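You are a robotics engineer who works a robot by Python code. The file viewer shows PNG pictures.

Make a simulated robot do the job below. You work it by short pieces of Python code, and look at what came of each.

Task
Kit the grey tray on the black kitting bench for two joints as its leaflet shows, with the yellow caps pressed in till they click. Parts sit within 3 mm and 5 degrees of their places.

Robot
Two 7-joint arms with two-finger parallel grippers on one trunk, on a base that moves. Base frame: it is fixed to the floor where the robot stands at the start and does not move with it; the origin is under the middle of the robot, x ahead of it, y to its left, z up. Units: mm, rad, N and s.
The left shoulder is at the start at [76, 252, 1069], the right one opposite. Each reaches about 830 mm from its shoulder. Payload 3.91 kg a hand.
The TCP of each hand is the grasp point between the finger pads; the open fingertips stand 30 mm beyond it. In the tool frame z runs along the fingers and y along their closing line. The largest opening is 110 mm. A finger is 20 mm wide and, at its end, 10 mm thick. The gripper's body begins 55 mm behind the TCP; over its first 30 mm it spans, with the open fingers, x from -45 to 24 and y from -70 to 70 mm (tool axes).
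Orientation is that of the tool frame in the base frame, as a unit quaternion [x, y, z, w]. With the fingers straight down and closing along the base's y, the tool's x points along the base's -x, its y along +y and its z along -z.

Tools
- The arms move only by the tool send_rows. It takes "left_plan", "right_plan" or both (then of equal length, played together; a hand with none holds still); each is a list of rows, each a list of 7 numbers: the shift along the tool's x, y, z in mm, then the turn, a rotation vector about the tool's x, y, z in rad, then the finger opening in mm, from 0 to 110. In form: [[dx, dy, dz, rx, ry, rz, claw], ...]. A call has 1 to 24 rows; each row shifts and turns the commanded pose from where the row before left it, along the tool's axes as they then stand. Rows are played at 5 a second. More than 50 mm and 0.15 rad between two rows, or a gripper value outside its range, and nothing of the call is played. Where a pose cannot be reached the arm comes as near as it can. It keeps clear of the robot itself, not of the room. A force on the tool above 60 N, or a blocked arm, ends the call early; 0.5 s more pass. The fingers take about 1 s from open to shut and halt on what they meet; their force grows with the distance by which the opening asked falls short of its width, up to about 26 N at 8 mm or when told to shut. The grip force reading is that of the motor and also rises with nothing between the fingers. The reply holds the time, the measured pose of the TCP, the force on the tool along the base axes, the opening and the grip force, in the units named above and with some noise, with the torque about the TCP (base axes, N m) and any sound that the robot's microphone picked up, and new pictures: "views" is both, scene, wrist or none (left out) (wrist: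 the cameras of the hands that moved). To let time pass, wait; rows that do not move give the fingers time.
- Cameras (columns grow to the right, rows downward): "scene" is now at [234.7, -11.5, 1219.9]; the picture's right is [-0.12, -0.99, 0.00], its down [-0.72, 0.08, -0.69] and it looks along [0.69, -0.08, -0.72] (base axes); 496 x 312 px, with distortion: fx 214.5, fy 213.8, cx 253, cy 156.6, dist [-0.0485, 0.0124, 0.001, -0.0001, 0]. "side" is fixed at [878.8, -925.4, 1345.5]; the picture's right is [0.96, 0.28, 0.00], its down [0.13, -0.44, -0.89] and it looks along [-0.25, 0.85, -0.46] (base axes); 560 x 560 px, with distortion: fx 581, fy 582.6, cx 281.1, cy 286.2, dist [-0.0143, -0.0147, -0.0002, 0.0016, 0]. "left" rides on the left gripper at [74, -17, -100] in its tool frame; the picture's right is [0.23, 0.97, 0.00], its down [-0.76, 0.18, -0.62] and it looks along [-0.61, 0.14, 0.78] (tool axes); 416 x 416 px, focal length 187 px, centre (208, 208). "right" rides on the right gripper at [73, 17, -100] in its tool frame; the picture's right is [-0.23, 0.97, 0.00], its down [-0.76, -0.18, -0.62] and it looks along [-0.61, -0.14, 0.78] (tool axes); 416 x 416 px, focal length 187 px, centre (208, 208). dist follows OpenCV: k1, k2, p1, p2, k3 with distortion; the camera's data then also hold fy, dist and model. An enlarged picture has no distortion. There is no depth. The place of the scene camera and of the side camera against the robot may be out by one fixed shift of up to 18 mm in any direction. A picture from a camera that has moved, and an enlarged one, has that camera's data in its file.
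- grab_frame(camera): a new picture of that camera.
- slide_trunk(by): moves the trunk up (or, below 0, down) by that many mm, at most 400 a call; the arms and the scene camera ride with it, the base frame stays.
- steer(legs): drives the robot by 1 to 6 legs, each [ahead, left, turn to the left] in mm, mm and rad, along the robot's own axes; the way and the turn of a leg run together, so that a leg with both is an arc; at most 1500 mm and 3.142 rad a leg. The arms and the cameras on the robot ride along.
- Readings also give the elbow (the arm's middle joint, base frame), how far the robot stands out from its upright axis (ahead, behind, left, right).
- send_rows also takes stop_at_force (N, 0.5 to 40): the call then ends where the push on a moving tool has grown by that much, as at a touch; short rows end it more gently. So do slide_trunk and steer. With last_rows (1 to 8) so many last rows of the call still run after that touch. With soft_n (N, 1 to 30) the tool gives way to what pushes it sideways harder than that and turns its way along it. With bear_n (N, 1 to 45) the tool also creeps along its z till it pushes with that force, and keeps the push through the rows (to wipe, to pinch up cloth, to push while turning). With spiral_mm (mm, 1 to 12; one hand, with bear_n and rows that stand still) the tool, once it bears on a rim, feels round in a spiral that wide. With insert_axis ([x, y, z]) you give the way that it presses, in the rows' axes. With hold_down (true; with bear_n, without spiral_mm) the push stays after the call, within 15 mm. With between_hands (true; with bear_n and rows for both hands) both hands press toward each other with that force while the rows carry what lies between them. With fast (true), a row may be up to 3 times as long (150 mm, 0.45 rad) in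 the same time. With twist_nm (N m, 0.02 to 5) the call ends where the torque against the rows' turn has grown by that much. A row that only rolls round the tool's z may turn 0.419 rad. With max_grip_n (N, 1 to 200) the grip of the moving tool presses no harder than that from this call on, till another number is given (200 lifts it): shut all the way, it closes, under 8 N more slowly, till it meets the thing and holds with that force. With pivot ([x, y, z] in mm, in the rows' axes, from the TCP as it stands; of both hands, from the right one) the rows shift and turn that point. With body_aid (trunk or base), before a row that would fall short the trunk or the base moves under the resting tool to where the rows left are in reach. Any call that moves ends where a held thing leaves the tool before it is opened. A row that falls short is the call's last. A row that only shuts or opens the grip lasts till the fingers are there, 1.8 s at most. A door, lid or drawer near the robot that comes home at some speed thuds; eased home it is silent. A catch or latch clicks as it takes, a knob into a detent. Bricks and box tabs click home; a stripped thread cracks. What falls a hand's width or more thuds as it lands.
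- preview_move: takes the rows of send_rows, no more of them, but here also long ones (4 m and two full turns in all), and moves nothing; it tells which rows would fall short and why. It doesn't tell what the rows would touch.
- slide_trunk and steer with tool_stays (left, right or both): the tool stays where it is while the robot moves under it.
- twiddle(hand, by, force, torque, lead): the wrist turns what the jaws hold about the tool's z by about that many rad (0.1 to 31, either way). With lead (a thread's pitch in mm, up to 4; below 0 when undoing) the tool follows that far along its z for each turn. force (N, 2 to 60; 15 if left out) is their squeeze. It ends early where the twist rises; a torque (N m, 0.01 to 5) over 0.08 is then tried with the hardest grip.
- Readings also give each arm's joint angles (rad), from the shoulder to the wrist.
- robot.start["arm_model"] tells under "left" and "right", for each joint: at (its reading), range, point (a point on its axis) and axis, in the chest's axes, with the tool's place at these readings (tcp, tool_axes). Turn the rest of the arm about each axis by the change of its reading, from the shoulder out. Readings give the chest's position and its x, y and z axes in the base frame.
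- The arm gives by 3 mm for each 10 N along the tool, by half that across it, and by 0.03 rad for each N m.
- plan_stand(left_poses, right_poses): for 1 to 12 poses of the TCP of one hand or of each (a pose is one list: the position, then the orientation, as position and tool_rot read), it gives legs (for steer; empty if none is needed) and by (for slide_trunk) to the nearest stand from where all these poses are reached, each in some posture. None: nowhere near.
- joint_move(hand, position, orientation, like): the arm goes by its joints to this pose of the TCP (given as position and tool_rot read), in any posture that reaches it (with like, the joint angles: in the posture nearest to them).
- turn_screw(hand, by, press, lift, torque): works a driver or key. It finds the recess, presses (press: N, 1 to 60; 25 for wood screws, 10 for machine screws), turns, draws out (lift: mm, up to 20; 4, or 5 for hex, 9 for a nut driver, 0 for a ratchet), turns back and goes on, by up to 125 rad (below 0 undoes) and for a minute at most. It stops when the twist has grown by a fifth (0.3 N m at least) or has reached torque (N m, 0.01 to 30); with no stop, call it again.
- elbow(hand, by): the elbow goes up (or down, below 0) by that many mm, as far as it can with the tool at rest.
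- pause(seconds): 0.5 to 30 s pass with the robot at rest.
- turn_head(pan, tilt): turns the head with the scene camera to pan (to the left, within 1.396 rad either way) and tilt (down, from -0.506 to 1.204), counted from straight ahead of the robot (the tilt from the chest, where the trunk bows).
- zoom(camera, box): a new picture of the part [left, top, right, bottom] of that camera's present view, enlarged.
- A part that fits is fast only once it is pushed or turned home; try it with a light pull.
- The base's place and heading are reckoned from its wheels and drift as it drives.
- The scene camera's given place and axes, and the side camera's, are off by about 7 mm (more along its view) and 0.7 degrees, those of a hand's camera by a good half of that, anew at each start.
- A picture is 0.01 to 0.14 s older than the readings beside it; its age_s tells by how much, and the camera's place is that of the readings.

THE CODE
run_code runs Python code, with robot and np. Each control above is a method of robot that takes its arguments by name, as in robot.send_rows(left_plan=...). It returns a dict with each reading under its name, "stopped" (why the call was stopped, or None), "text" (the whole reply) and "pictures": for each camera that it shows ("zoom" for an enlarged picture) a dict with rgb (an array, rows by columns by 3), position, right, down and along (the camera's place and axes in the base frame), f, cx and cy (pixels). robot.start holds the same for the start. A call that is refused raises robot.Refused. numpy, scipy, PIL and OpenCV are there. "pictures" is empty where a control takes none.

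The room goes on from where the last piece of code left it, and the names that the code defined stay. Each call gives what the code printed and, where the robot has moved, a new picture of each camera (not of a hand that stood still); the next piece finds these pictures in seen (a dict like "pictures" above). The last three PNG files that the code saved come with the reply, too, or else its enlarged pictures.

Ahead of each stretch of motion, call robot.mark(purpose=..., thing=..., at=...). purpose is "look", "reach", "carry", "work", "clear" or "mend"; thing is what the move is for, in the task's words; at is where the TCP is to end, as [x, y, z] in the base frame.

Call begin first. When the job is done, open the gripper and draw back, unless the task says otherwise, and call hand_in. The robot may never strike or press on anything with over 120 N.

Request:
begin()

```text
The code runs in /workdir/runs/start0.
t: 0.0
left_position: [492.2, 121.3, 1110.3]
left_tool_rot: [0.0, 1.0, 0.0, 0.0]
left_contact_force: [-0.3, 0.0, -0.2]
left_wrist_torque: [-0.02, -0.01, 0.0]
left_grip_width: 109.9
left_grasp_force: 0.2
left_joint angles: [2.398, 0.447, -1.236, 1.574, -1.299, 2.011, -1.911]
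left_elbow: [372.3, 370.9, 1161.7]
right_position: [350.6, -251.6, 1108.0]
right_tool_rot: [0.0, 1.0, 0.0, 0.001]
right_contact_force: [0.7, 0.6, -0.2]
right_wrist_torque: [0.02, 0.0, 0.0]
right_grip_width: 110.0
right_grasp_force: 0.1
right_joint angles: [0.408, 2.365, 0.665, 2.15, 2.445, -1.445, 0.86]
right_elbow: [136.4, -473.5, 1313.6]
trunk travel left (down, up): [-332.0, 182.0]
robot x, y, heading: [-3.5, 4.0, 0.005]
stands out: [540.0, 310.0, 445.0, 550.0]
chest position: [58.8, 0.5, 1080.8]
chest axes: [[0.8497, 0.0, -0.5273], [0.0, 1.0, 0.0], [0.5273, 0.0, 0.8497]]
head pan, tilt: [-0.117, 0.805]
at 0 s; pictures: scene, right, left, side
```

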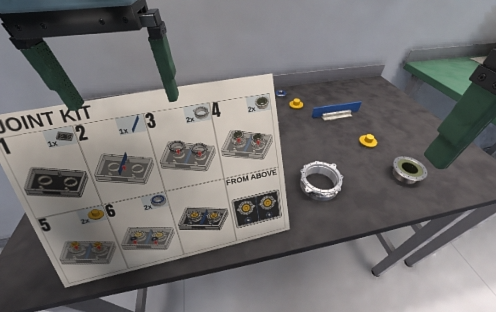

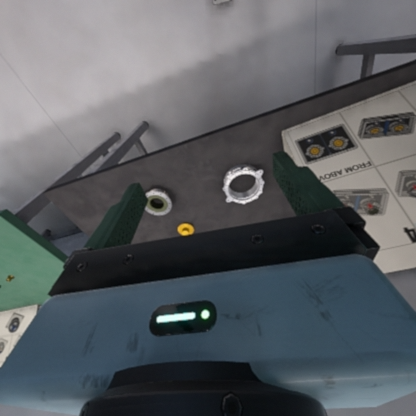

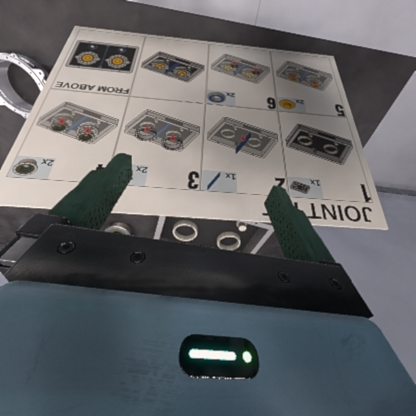

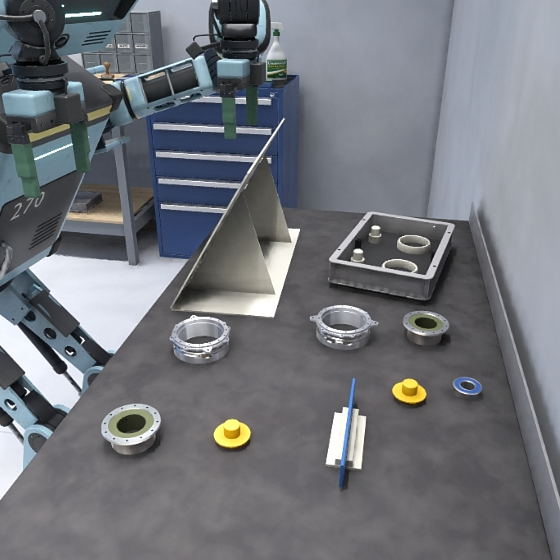

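```python
from PIL import Image
import json
print(robot.start.keys())
print(robot.start['text'])
for k,v in robot.start['pictures'].items():
    print(k,{a:b for a,b in v.items() if a!='rgb'})
print(robot.start['arm_model'])
def sv(p,name,s=1):
    im=Image.fromarray(np.asarray(p['rgb']).astype(np.uint8))
    if s!=1: im=im.resize((int(im.width*s),int(im.height*s)),Image.LANCZOS)
    im.save(name)
z=robot.zoom(camera='scene',box=[0,85,150,215]); print(z['text']); print({a:b for a,b in z['pictures']['zoom'].items() if a!='rgb'}, z['pictures']['zoom']['rgb'].shape)
sv(z['pictures']['zoom'],'a.png')
z=robot.zoom(camera='scene',box=[140,75,290,205]); sv(z['pictures']['zoom'],'b.png')
z=robot.zoom(camera='scene',box=[30,175,180,295]); sv(z['pictures']['zoom'],'c.png')
```

```text
dict_keys(['stopped', 'text', 't', 'left_position', 'left_tool_rot', 'left_contact_force', 'left_wrist_torque', 'left_grip_width', 'left_grasp_force', 'left_joint angles', 'left_elbow', 'right_position', 'right_tool_rot', 'right_contact_force', 'right_wrist_torque', 'right_grip_width', 'right_grasp_force', 'right_joint angles', 'right_elbow', 'trunk travel left (down, up)', 'robot x, y, heading', 'stands out', 'chest position', 'chest axes', 'head pan, tilt', 'pictures', 'arm_model'])
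t: 0.0
left_position: [492.2, 121.3, 1110.3]
left_tool_rot: [0.0, 1.0, 0.0, 0.0]
left_contact_force: [-0.3, 0.0, -0.2]
left_wrist_torque: [-0.02, -0.01, 0.0]
left_grip_width: 109.9
left_grasp_force: 0.2
left_joint angles: [2.398, 0.447, -1.236, 1.574, -1.299, 2.011, -1.911]
left_elbow: [372.3, 370.9, 1161.7]
right_position: [350.6, -251.6, 1108.0]
right_tool_rot: [0.0, 1.0, 0.0, 0.001]
right_contact_force: [0.7, 0.6, -0.2]
right_wrist_torque: [0.02, 0.0, 0.0]
right_grip_width: 110.0
right_grasp_force: 0.1
right_joint angles: [0.408, 2.365, 0.665, 2.15, 2.445, -1.445, 0.86]
right_elbow: [136.4, -473.5, 1313.6]
trunk travel left (down, up): [-332.0, 182.0]
robot x, y, heading: [-3.5, 4.0, 0.005]
stands out: [540.0, 310.0, 445.0, 550.0]
chest position: [58.8, 0.5, 1080.8]
chest axes: [[0.8497, 0.0, -0.5273], [0.0, 1.0, 0.0], [0.5273, 0.0, 0.8497]]
head pan, tilt: [-0.117, 0.805]
scene {'position': array([ 234.7,  -11.5, 1219.9]), 'right': array([-0.1169, -0.9931,  0.    ]), 'down': array([-0.7156,  0.0843, -0.6934]), 'along': array([ 0.6886, -0.0811, -0.7205]), 'f': 214.5, 'cx': 253.0, 'cy': 156.6, 'fy': 213.8, 'dist': array([-0.0485,  0.0124,  0.001 , -0.0001,  0.    ]), 'model': 'radial', 'age_s': 0.09}
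right {'position': array([ 278.4, -233.4, 1207.1]), 'right': array([ 0.2281,  0.9736, -0.001 ]), 'down': array([ 0.7623, -0.178 ,  0.6222]), 'along': array([ 0.6056, -0.1427, -0.7828]), 'f': 187.3, 'cx': 208.0, 'cy': 208.0, 'age_s': 0.104}
left {'position': array([ 419.5,  103.3, 1209.8]), 'right': array([-2.278e-01,  9.737e-01, -1.000e-04]), 'down': array([0.7615, 0.1782, 0.6232]), 'along': array([ 0.6068,  0.1418, -0.7821]), 'f': 187.3, 'cx': 208.0, 'cy': 208.0, 'age_s': 0.121}
side {'position': array([ 878.8, -925.4, 1345.5]), 'right': array([0.9587, 0.2843, 0.    ]), 'down': array([ 0.1305, -0.4403, -0.8883]), 'along': array([-0.2525,  0.8517, -0.4592]), 'f': 581.0, 'cx': 281.1, 'cy': 286.2, 'fy': 582.6, 'dist': array([-0.0143, -0.0147, -0.0002,  0.0016,  0.    ]), 'model': 'radial', 'age_s': 0.118}
{'left': {'at': [2.39738, 0.44663, -1.23552, 1.57394, -1.29922, 2.00992, -1.91096], 'range': [[-1.15192, 2.96706], [-0.40143, 2.56563], [-2.56563, 2.56563], [0.03491, 2.51327], [-2.86234, 2.86234], [-2.00713, 2.00713], [-3.00197, 3.00197]], 'point': [[20.0, 182.0, 0.0], [20.0, 252.0, 0.0], [81.0, 295.1, 66.2], [224.4, 370.2, 236.5], [245.9, 299.2, 307.6], [252.6, 121.0, 416.4], [281.7, 121.0, 369.7]], 'axis': [[0.0, -1.0, 0.0], [-0.7356, 0.0, 0.6774], [-0.611, -0.4319, -0.6635], [0.7909, -0.2967, -0.5352], [-0.0324, 0.8531, -0.5208], [0.8008, 0.3339, 0.4972], [-0.5275, 0.0002, 0.8496]], 'slides': [False, False, False, False, False, False, False], 'tcp': [352.9, 120.9, 255.0], 'tool_axes': [[-0.8496, -0.0003, -0.5275], [-0.0001, 1.0, -0.0003], [0.5275, -0.0002, -0.8496]]}, 'right': {'at': [0.40841, 2.3651, 0.66462, 2.15007, 2.44538, -1.44513, 0.85975], 'range': [[-1.15192, 2.96706], [-0.40143, 2.56563], [-2.56563, 2.56563], [0.03491, 2.51327], [-2.86234, 2.86234], [-2.00713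, 2.00713], [-3.00197, 3.00197]], 'point': [[20.0, -182.0, 0.0], [20.0, -252.0, 0.0], [-8.3, -322.0, 65.4], [-57.8, -472.0, 239.2], [4.7, -408.5, 290.4], [133.4, -251.4, 339.5], [162.4, -251.4, 292.8]], 'axis': [[0.0, -1.0, 0.0], [-0.9178, 0.0, -0.3971], [-0.2833, -0.7007, 0.6547], [-0.7851, 0.5615, 0.2613], [0.616, 0.7518, 0.2351], [0.6437, -0.6525, 0.3999], [0.5277, 0.0, -0.8494]], 'slides': [False, False, False, False, False, False, False], 'tcp': [233.7, -251.4, 178.1], 'tool_axes': [[-0.8494, -0.0002, -0.5277], [-0.0002, 1.0, -0.0001], [0.5277, 0.0, -0.8494]]}}
2.28 times; it has an f, cx and cy of its own
{'position': array([ 234.7,  -11.5, 1219.9]), 'right': array([-0.1169, -0.9931,  0.    ]), 'down': array([-0.7156,  0.0843, -0.6934]), 'along': array([ 0.6886, -0.0811, -0.7205]), 'f': 488.8, 'cx': 606.7, 'cy': 172.4, 'age_s': 0.09} (312, 496, 3)
at 0 s; pictures: a.png, b.png, c.png
```

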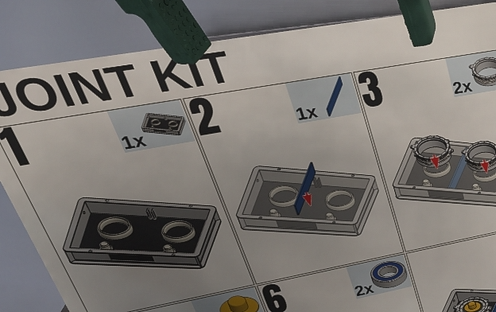

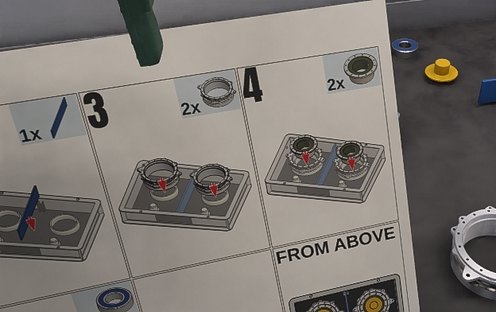

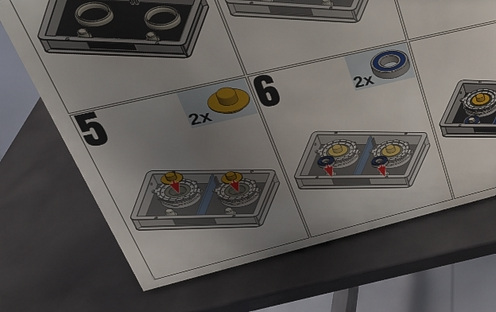

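```python
def zm(cam,box):
    return robot.zoom(camera=cam,box=[float(b) for b in box])['pictures']['zoom']
def mont(ps,name,cols=2,s=1):
    ims=[Image.fromarray(np.asarray(p['rgb'] if isinstance(p,dict) else p).astype(np.uint8)) for p in ps]
    ims=[i.resize((int(i.width*s),int(i.height*s)),Image.LANCZOS) for i in ims]
    w=max(i.width for i in ims);h=max(i.height for i in ims)
    rows=(len(ims)+cols-1)//cols
    M=Image.new('RGB',(w*cols,h*rows))
    for k,i in enumerate(ims): M.paste(i,((k%cols)*w,(k//cols)*h))
    M.save(name)
def zc(cam,c,w):
    asp={'scene':312/496}.get(cam,1)
    return zm(cam,[c[0]-w/2,c[1]-w*asp/2,c[0]+w/2,c[1]+w*asp/2])
mont([zc('scene',c,82) for c in [(55,183),(123,168),(188,153),(247,145)]],'a.png',2,1.6)
mont([zc('scene',c,82) for c in [(87,250),(147,238),(203,218),(255,207)]],'b.png',2,1.6)
mont([zc('left',c,80) for c in [(103,58),(173,65)]],'c.png',2,2)
```

```text
at 0 s; pictures: a.png, b.png, c.png
```

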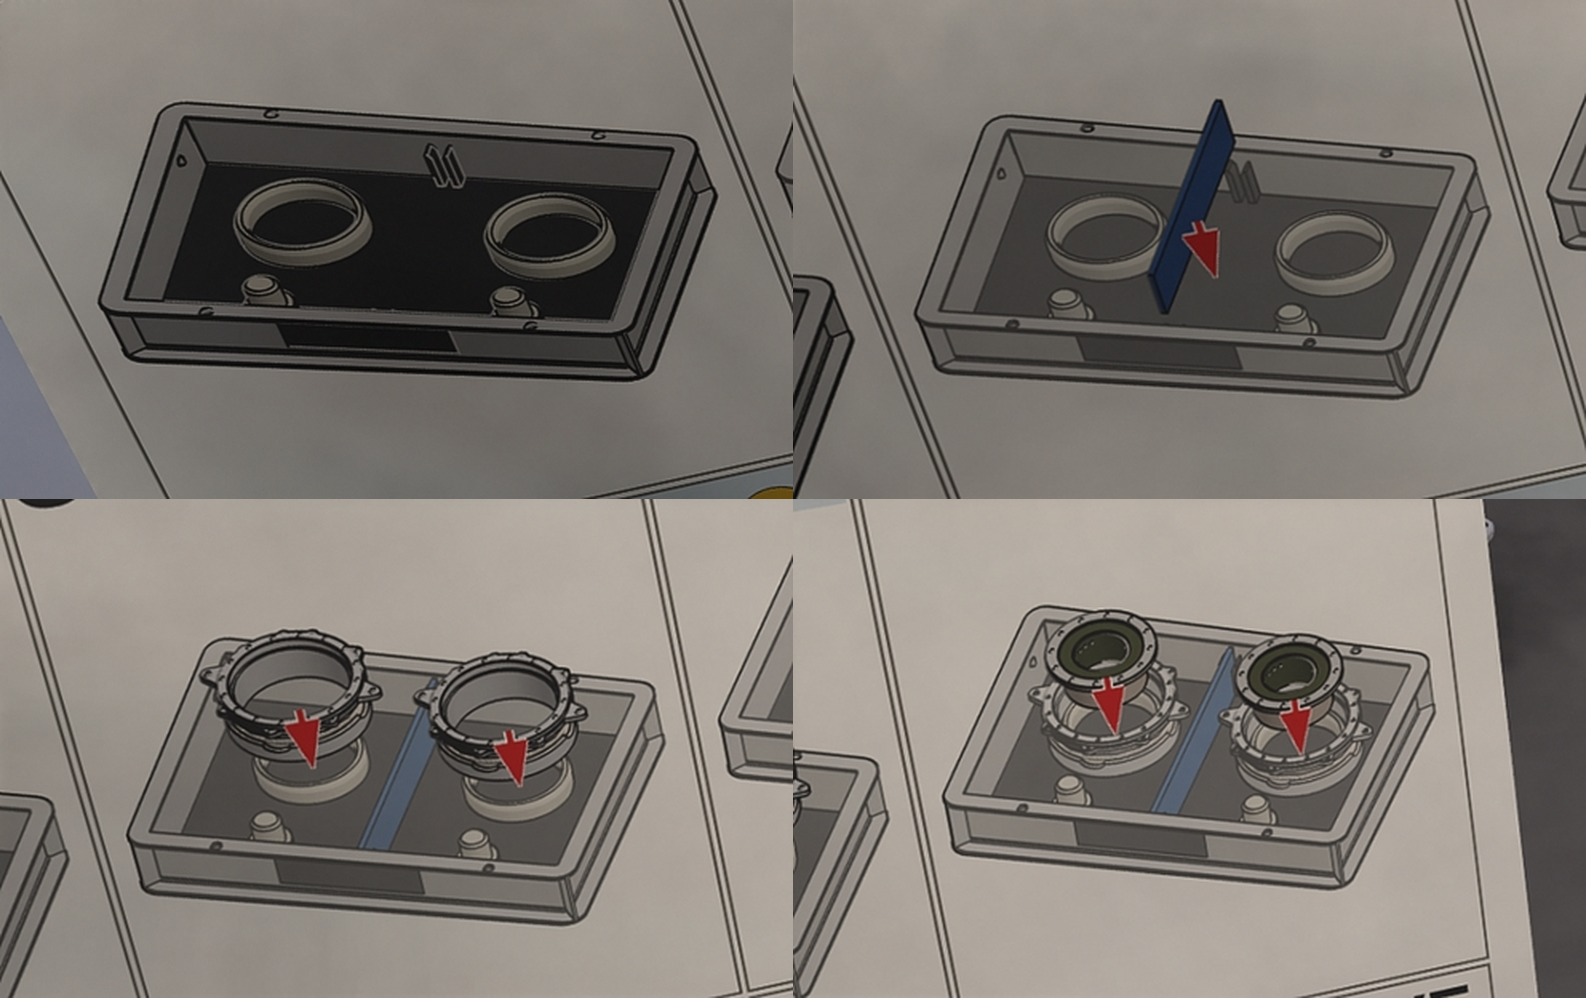

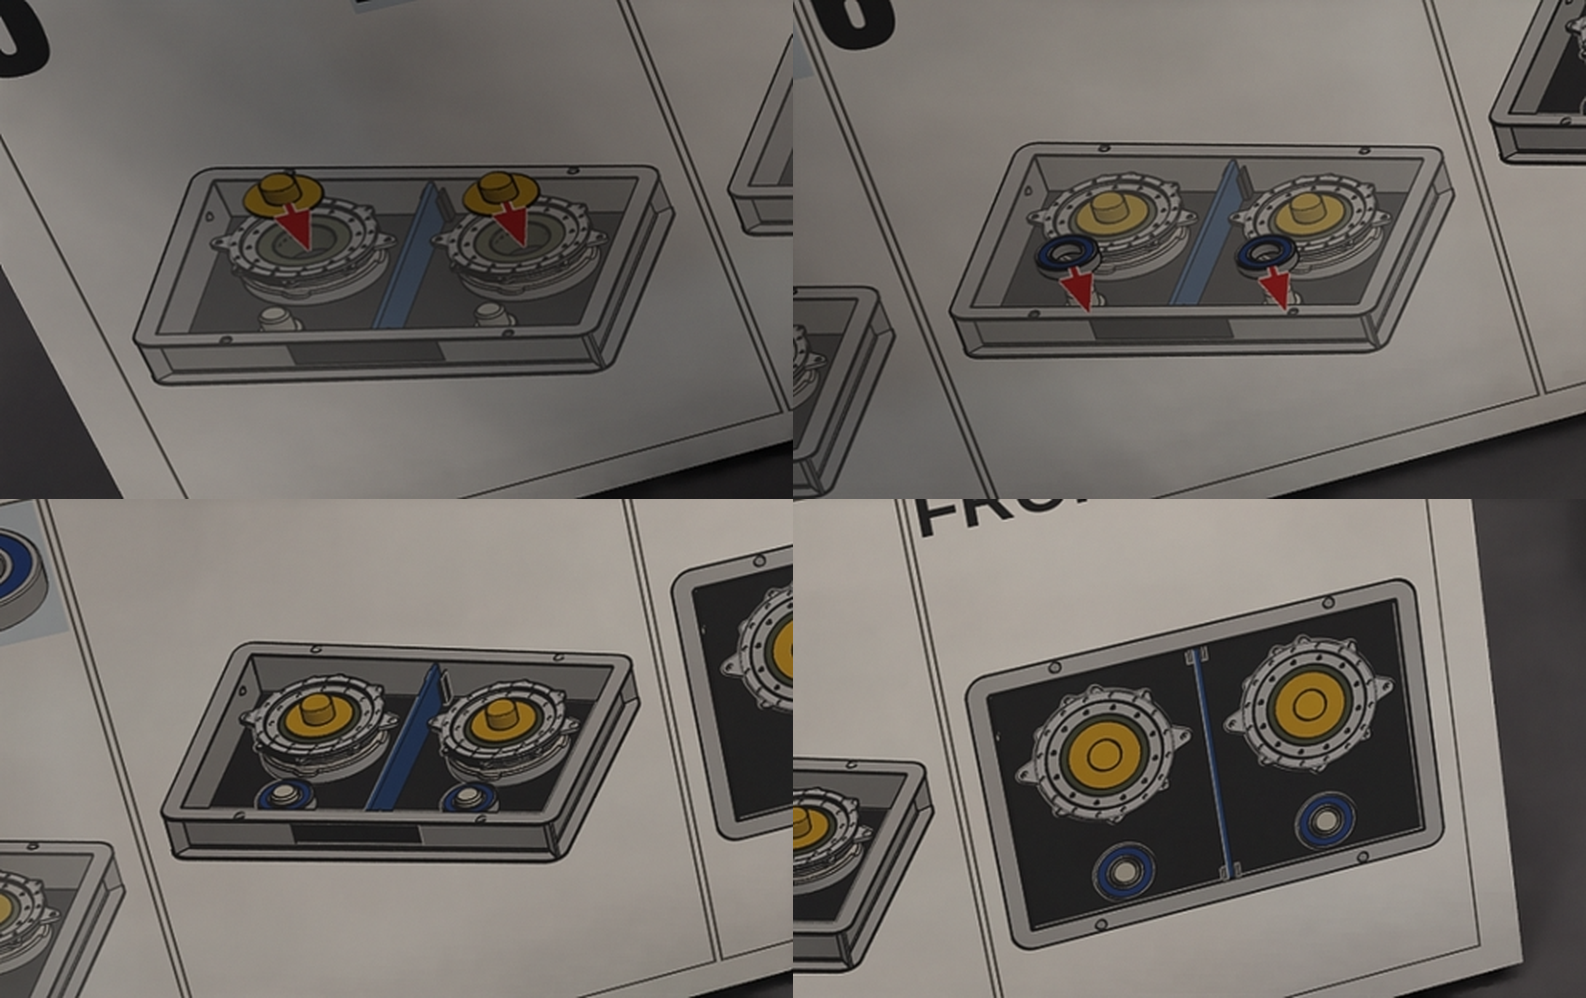

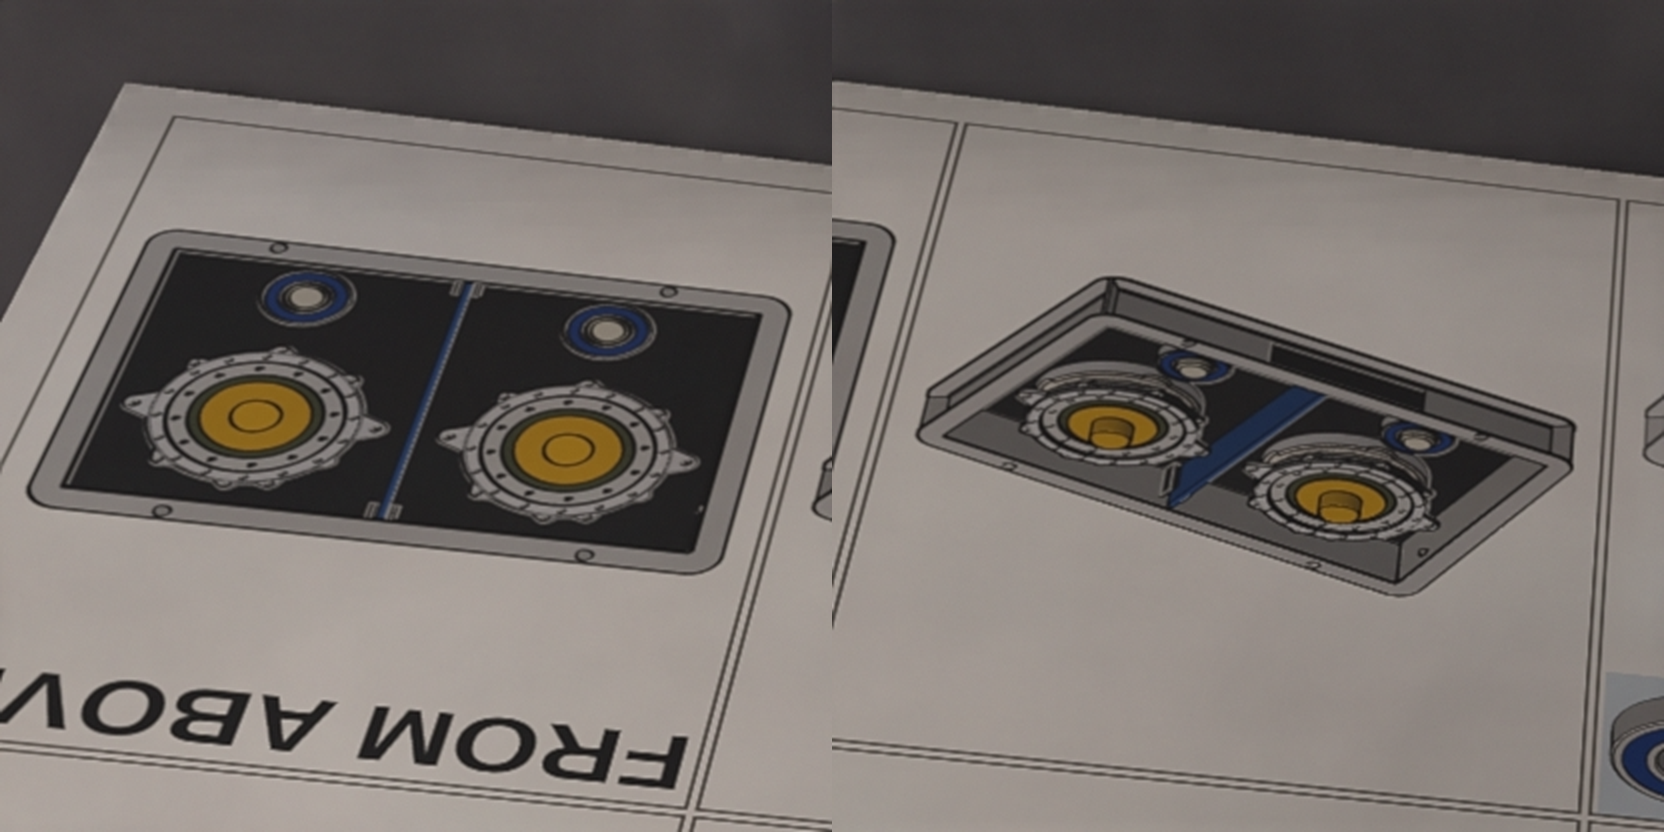

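```python
mont([zc('side',c,w) for c,w in [((393,255),140),((345,328),94),((200,338),94),((440,345),110)]],'a.png',2,1.5)
mont([zc('side',c,w) for c,w in [((347,430),120),((440,385),100),((232,433),94),((130,428),94)]],'b.png',2,1.5)
sv(robot.grab_frame(camera='side')['pictures']['side'],'c.png',2.5)
```

```text
at 0 s; pictures: a.png, b.png, c.png
```

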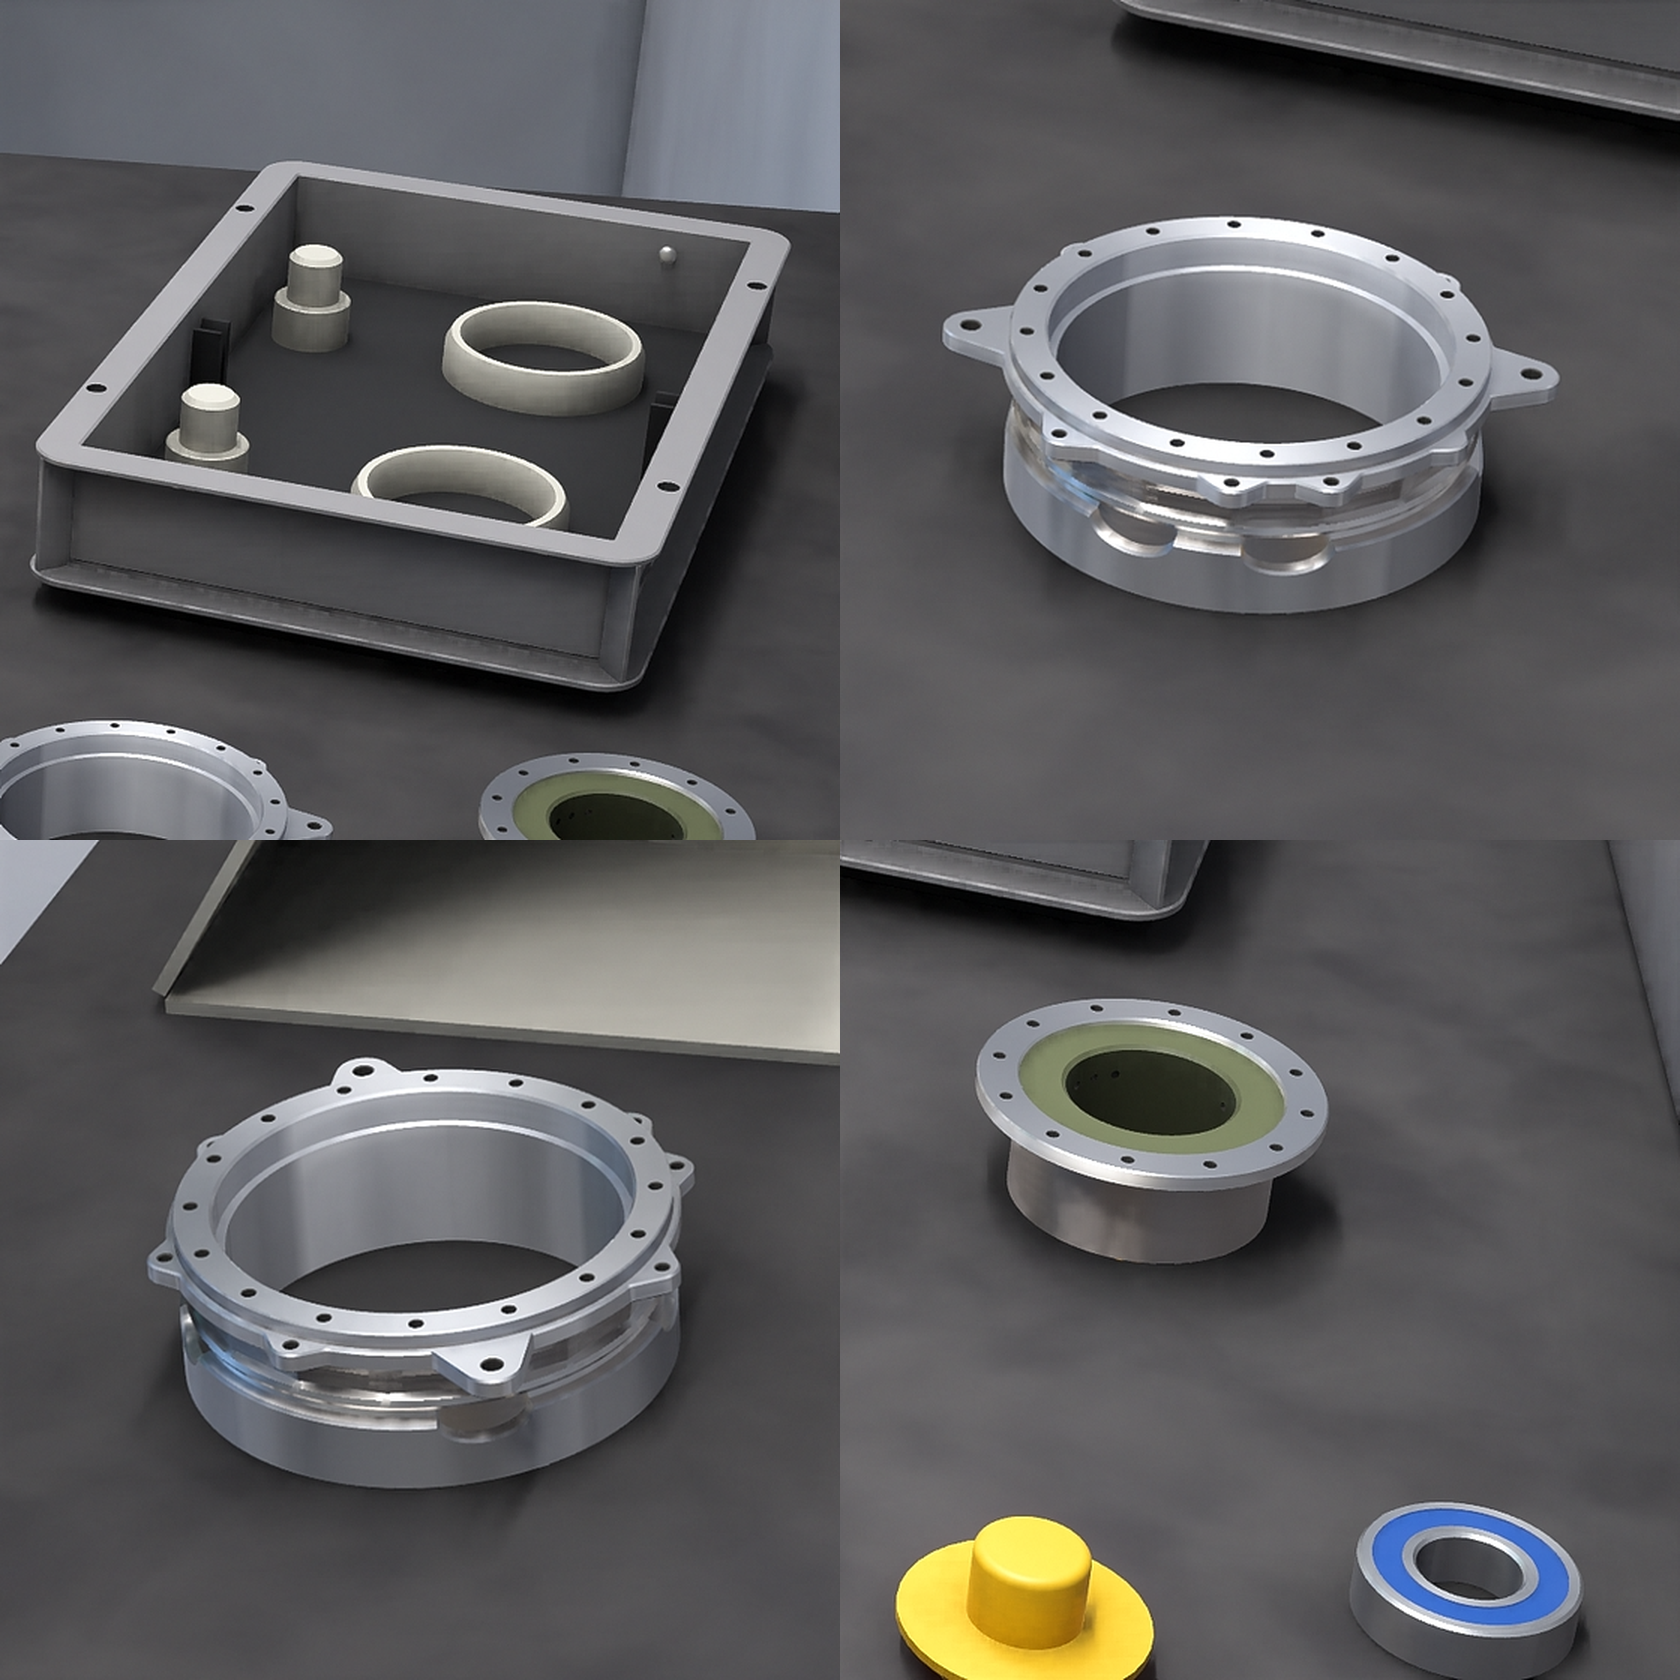

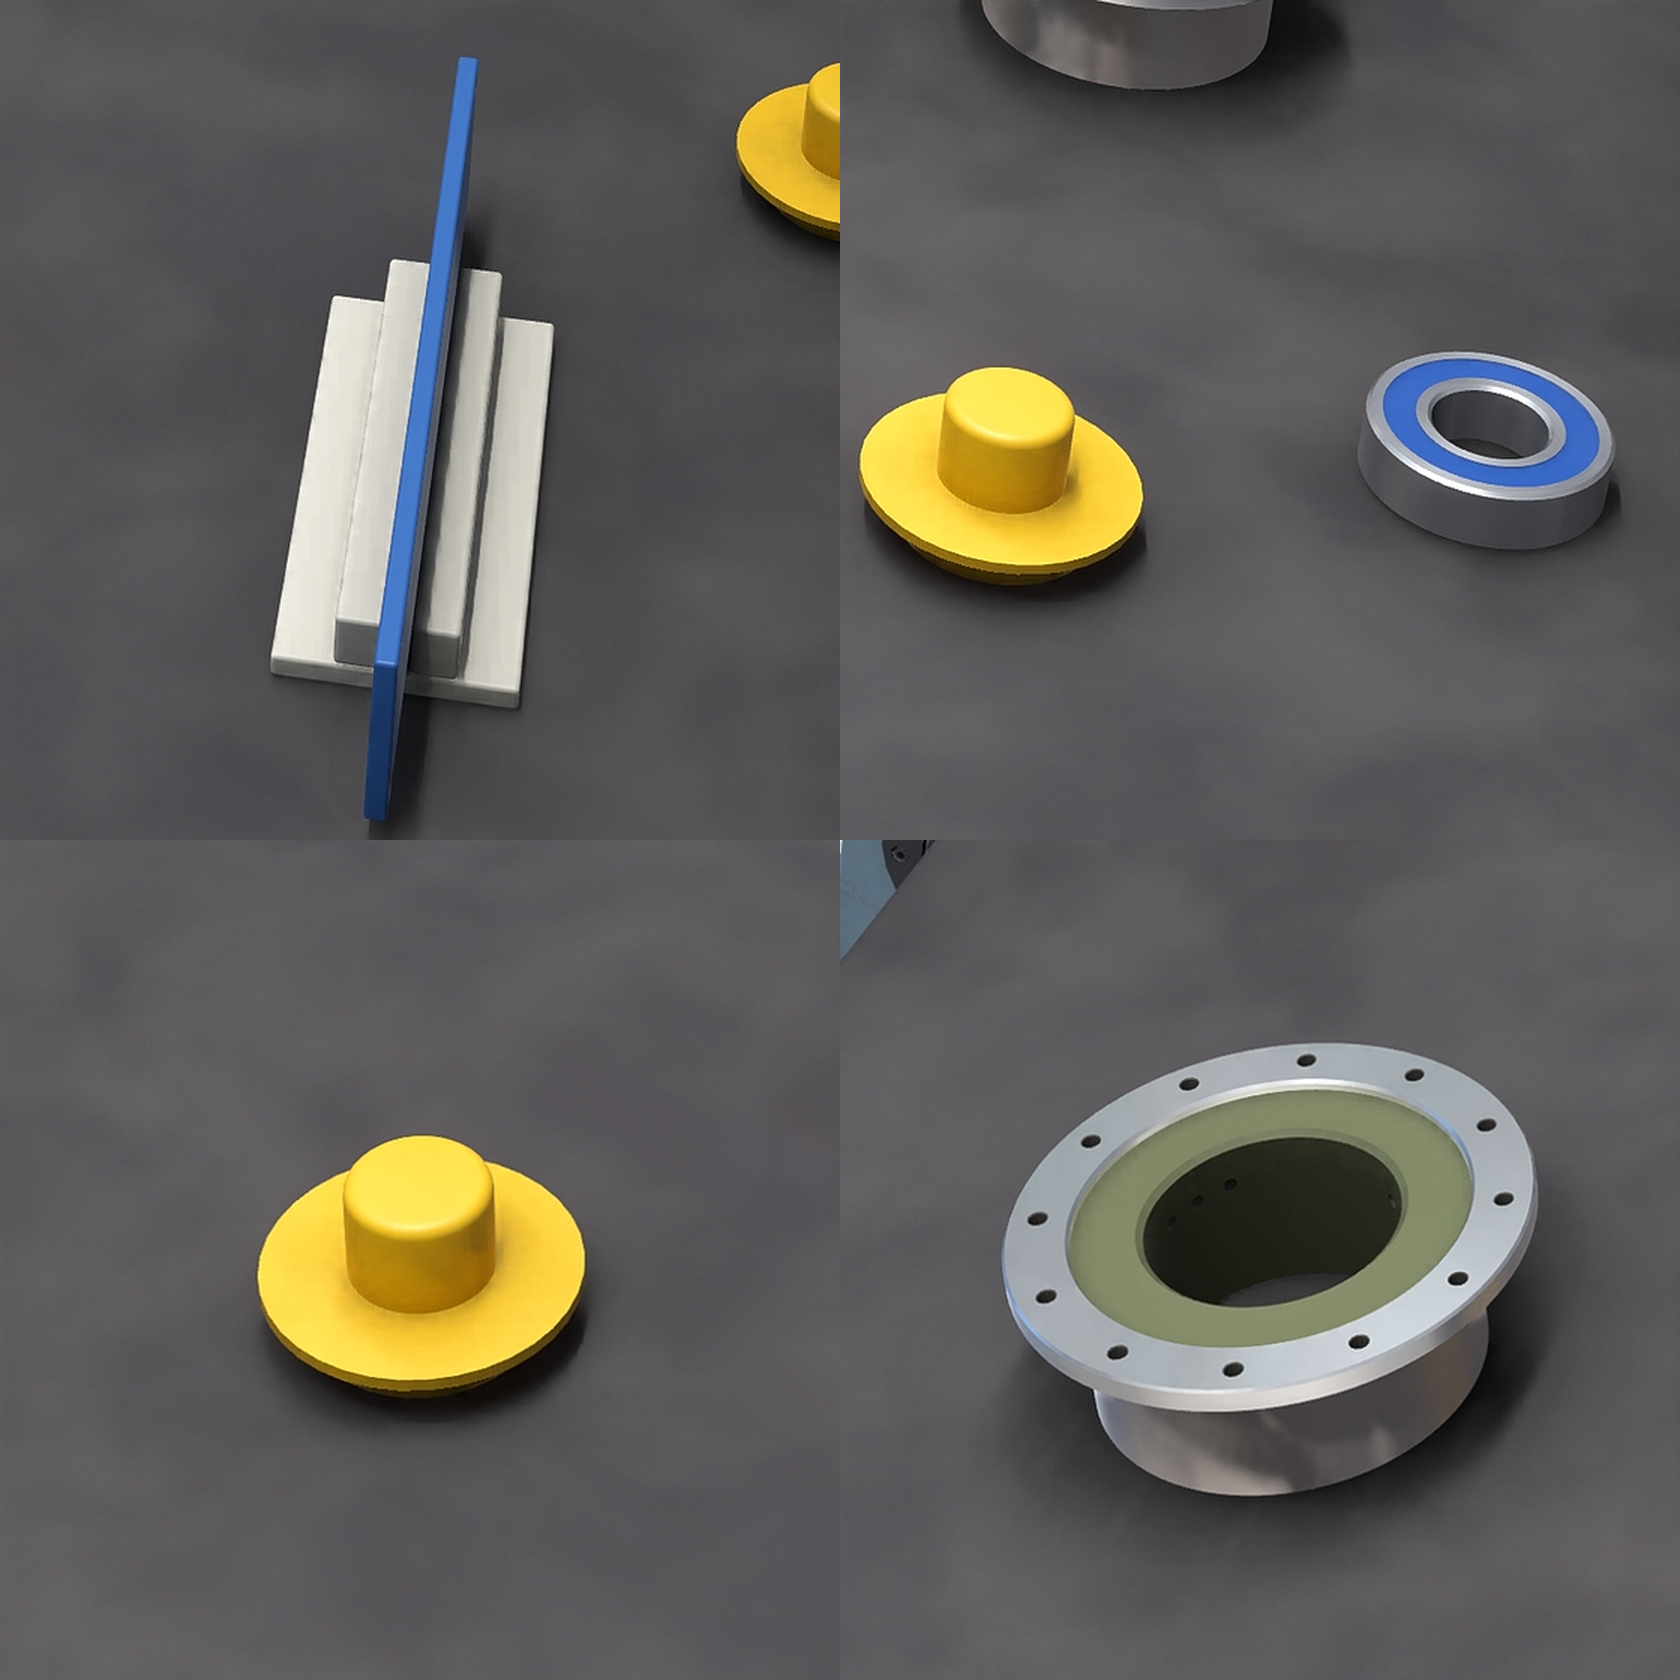

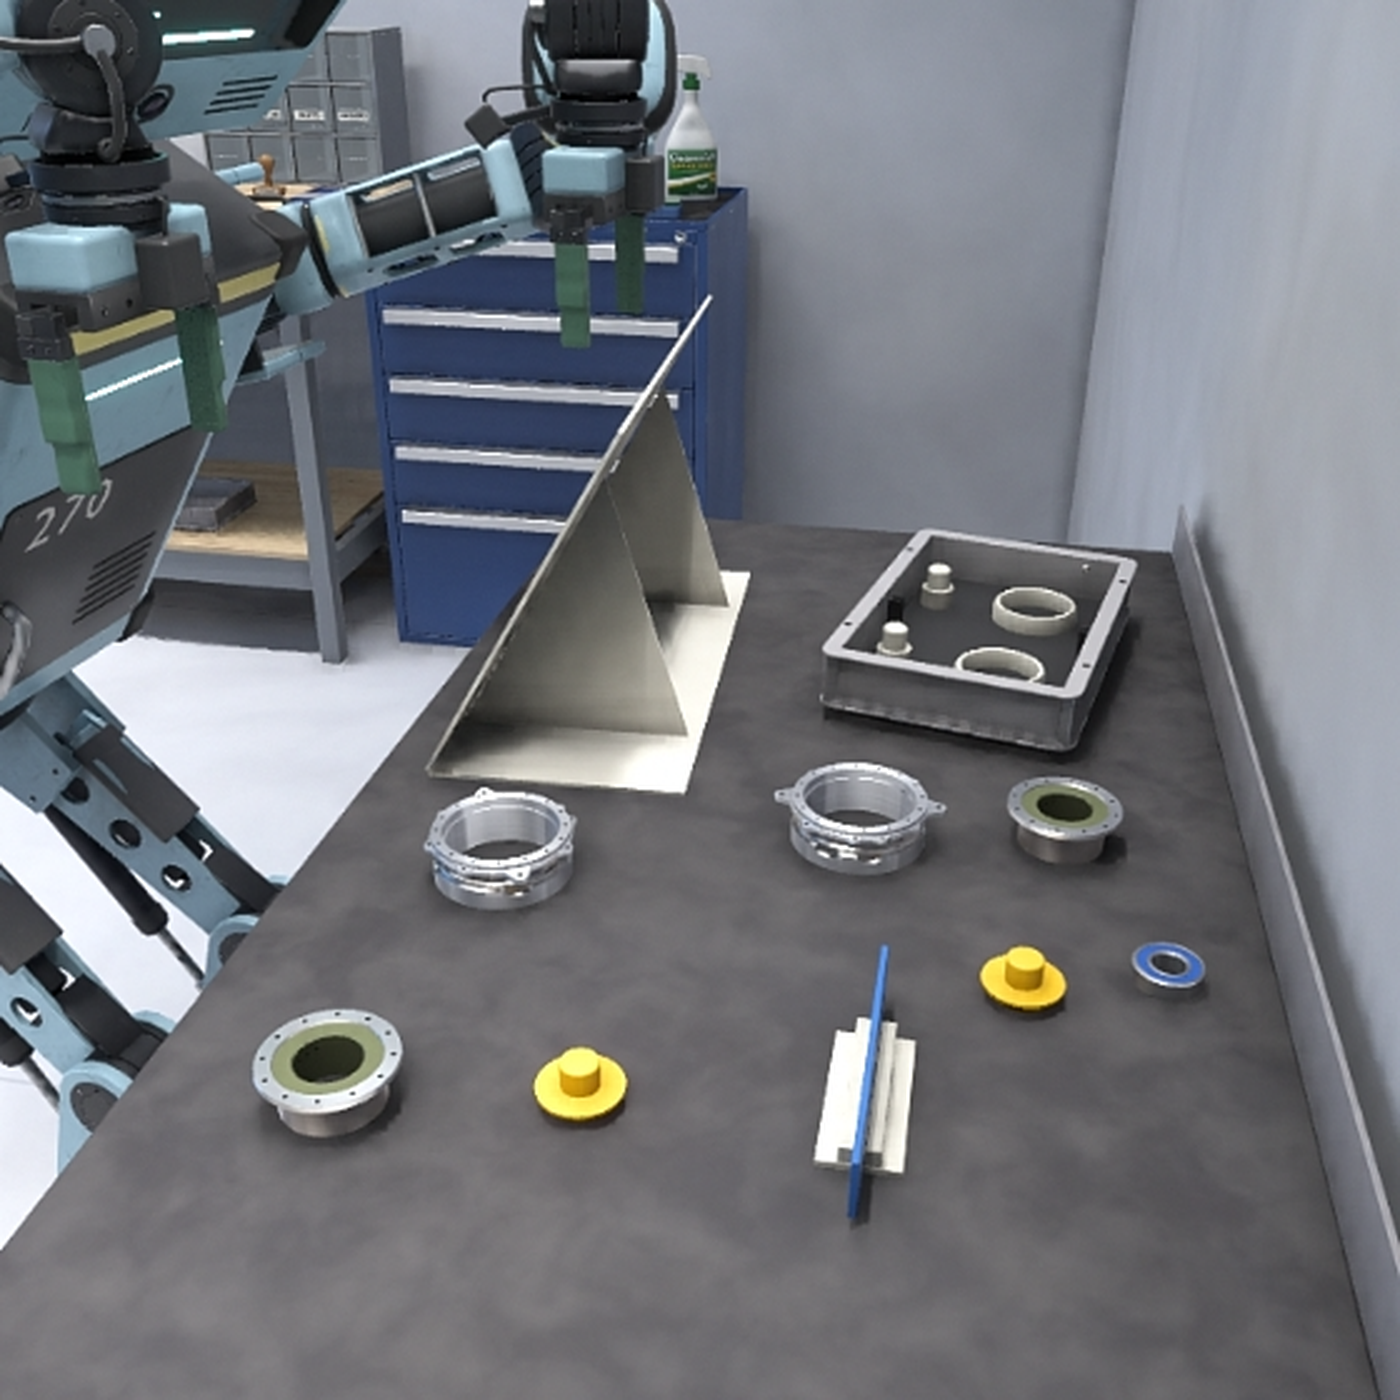

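```python
mont([zm('right',[0,200,150,350]),zm('left',[60,170,300,280]),zm('scene',[390,30,496,110]),zm('scene',[265,70,365,140]),zm('side',[60,0,200,140]),zm('side',[50,130,190,270])],'a.png',2,1.5)
sv(robot.grab_frame(camera='scene')['pictures']['scene'],'c.png',3)
sv(robot.grab_frame(camera='right')['pictures']['right'],'b.png',3)
```

```text
at 0 s; pictures: c.png, b.png
```

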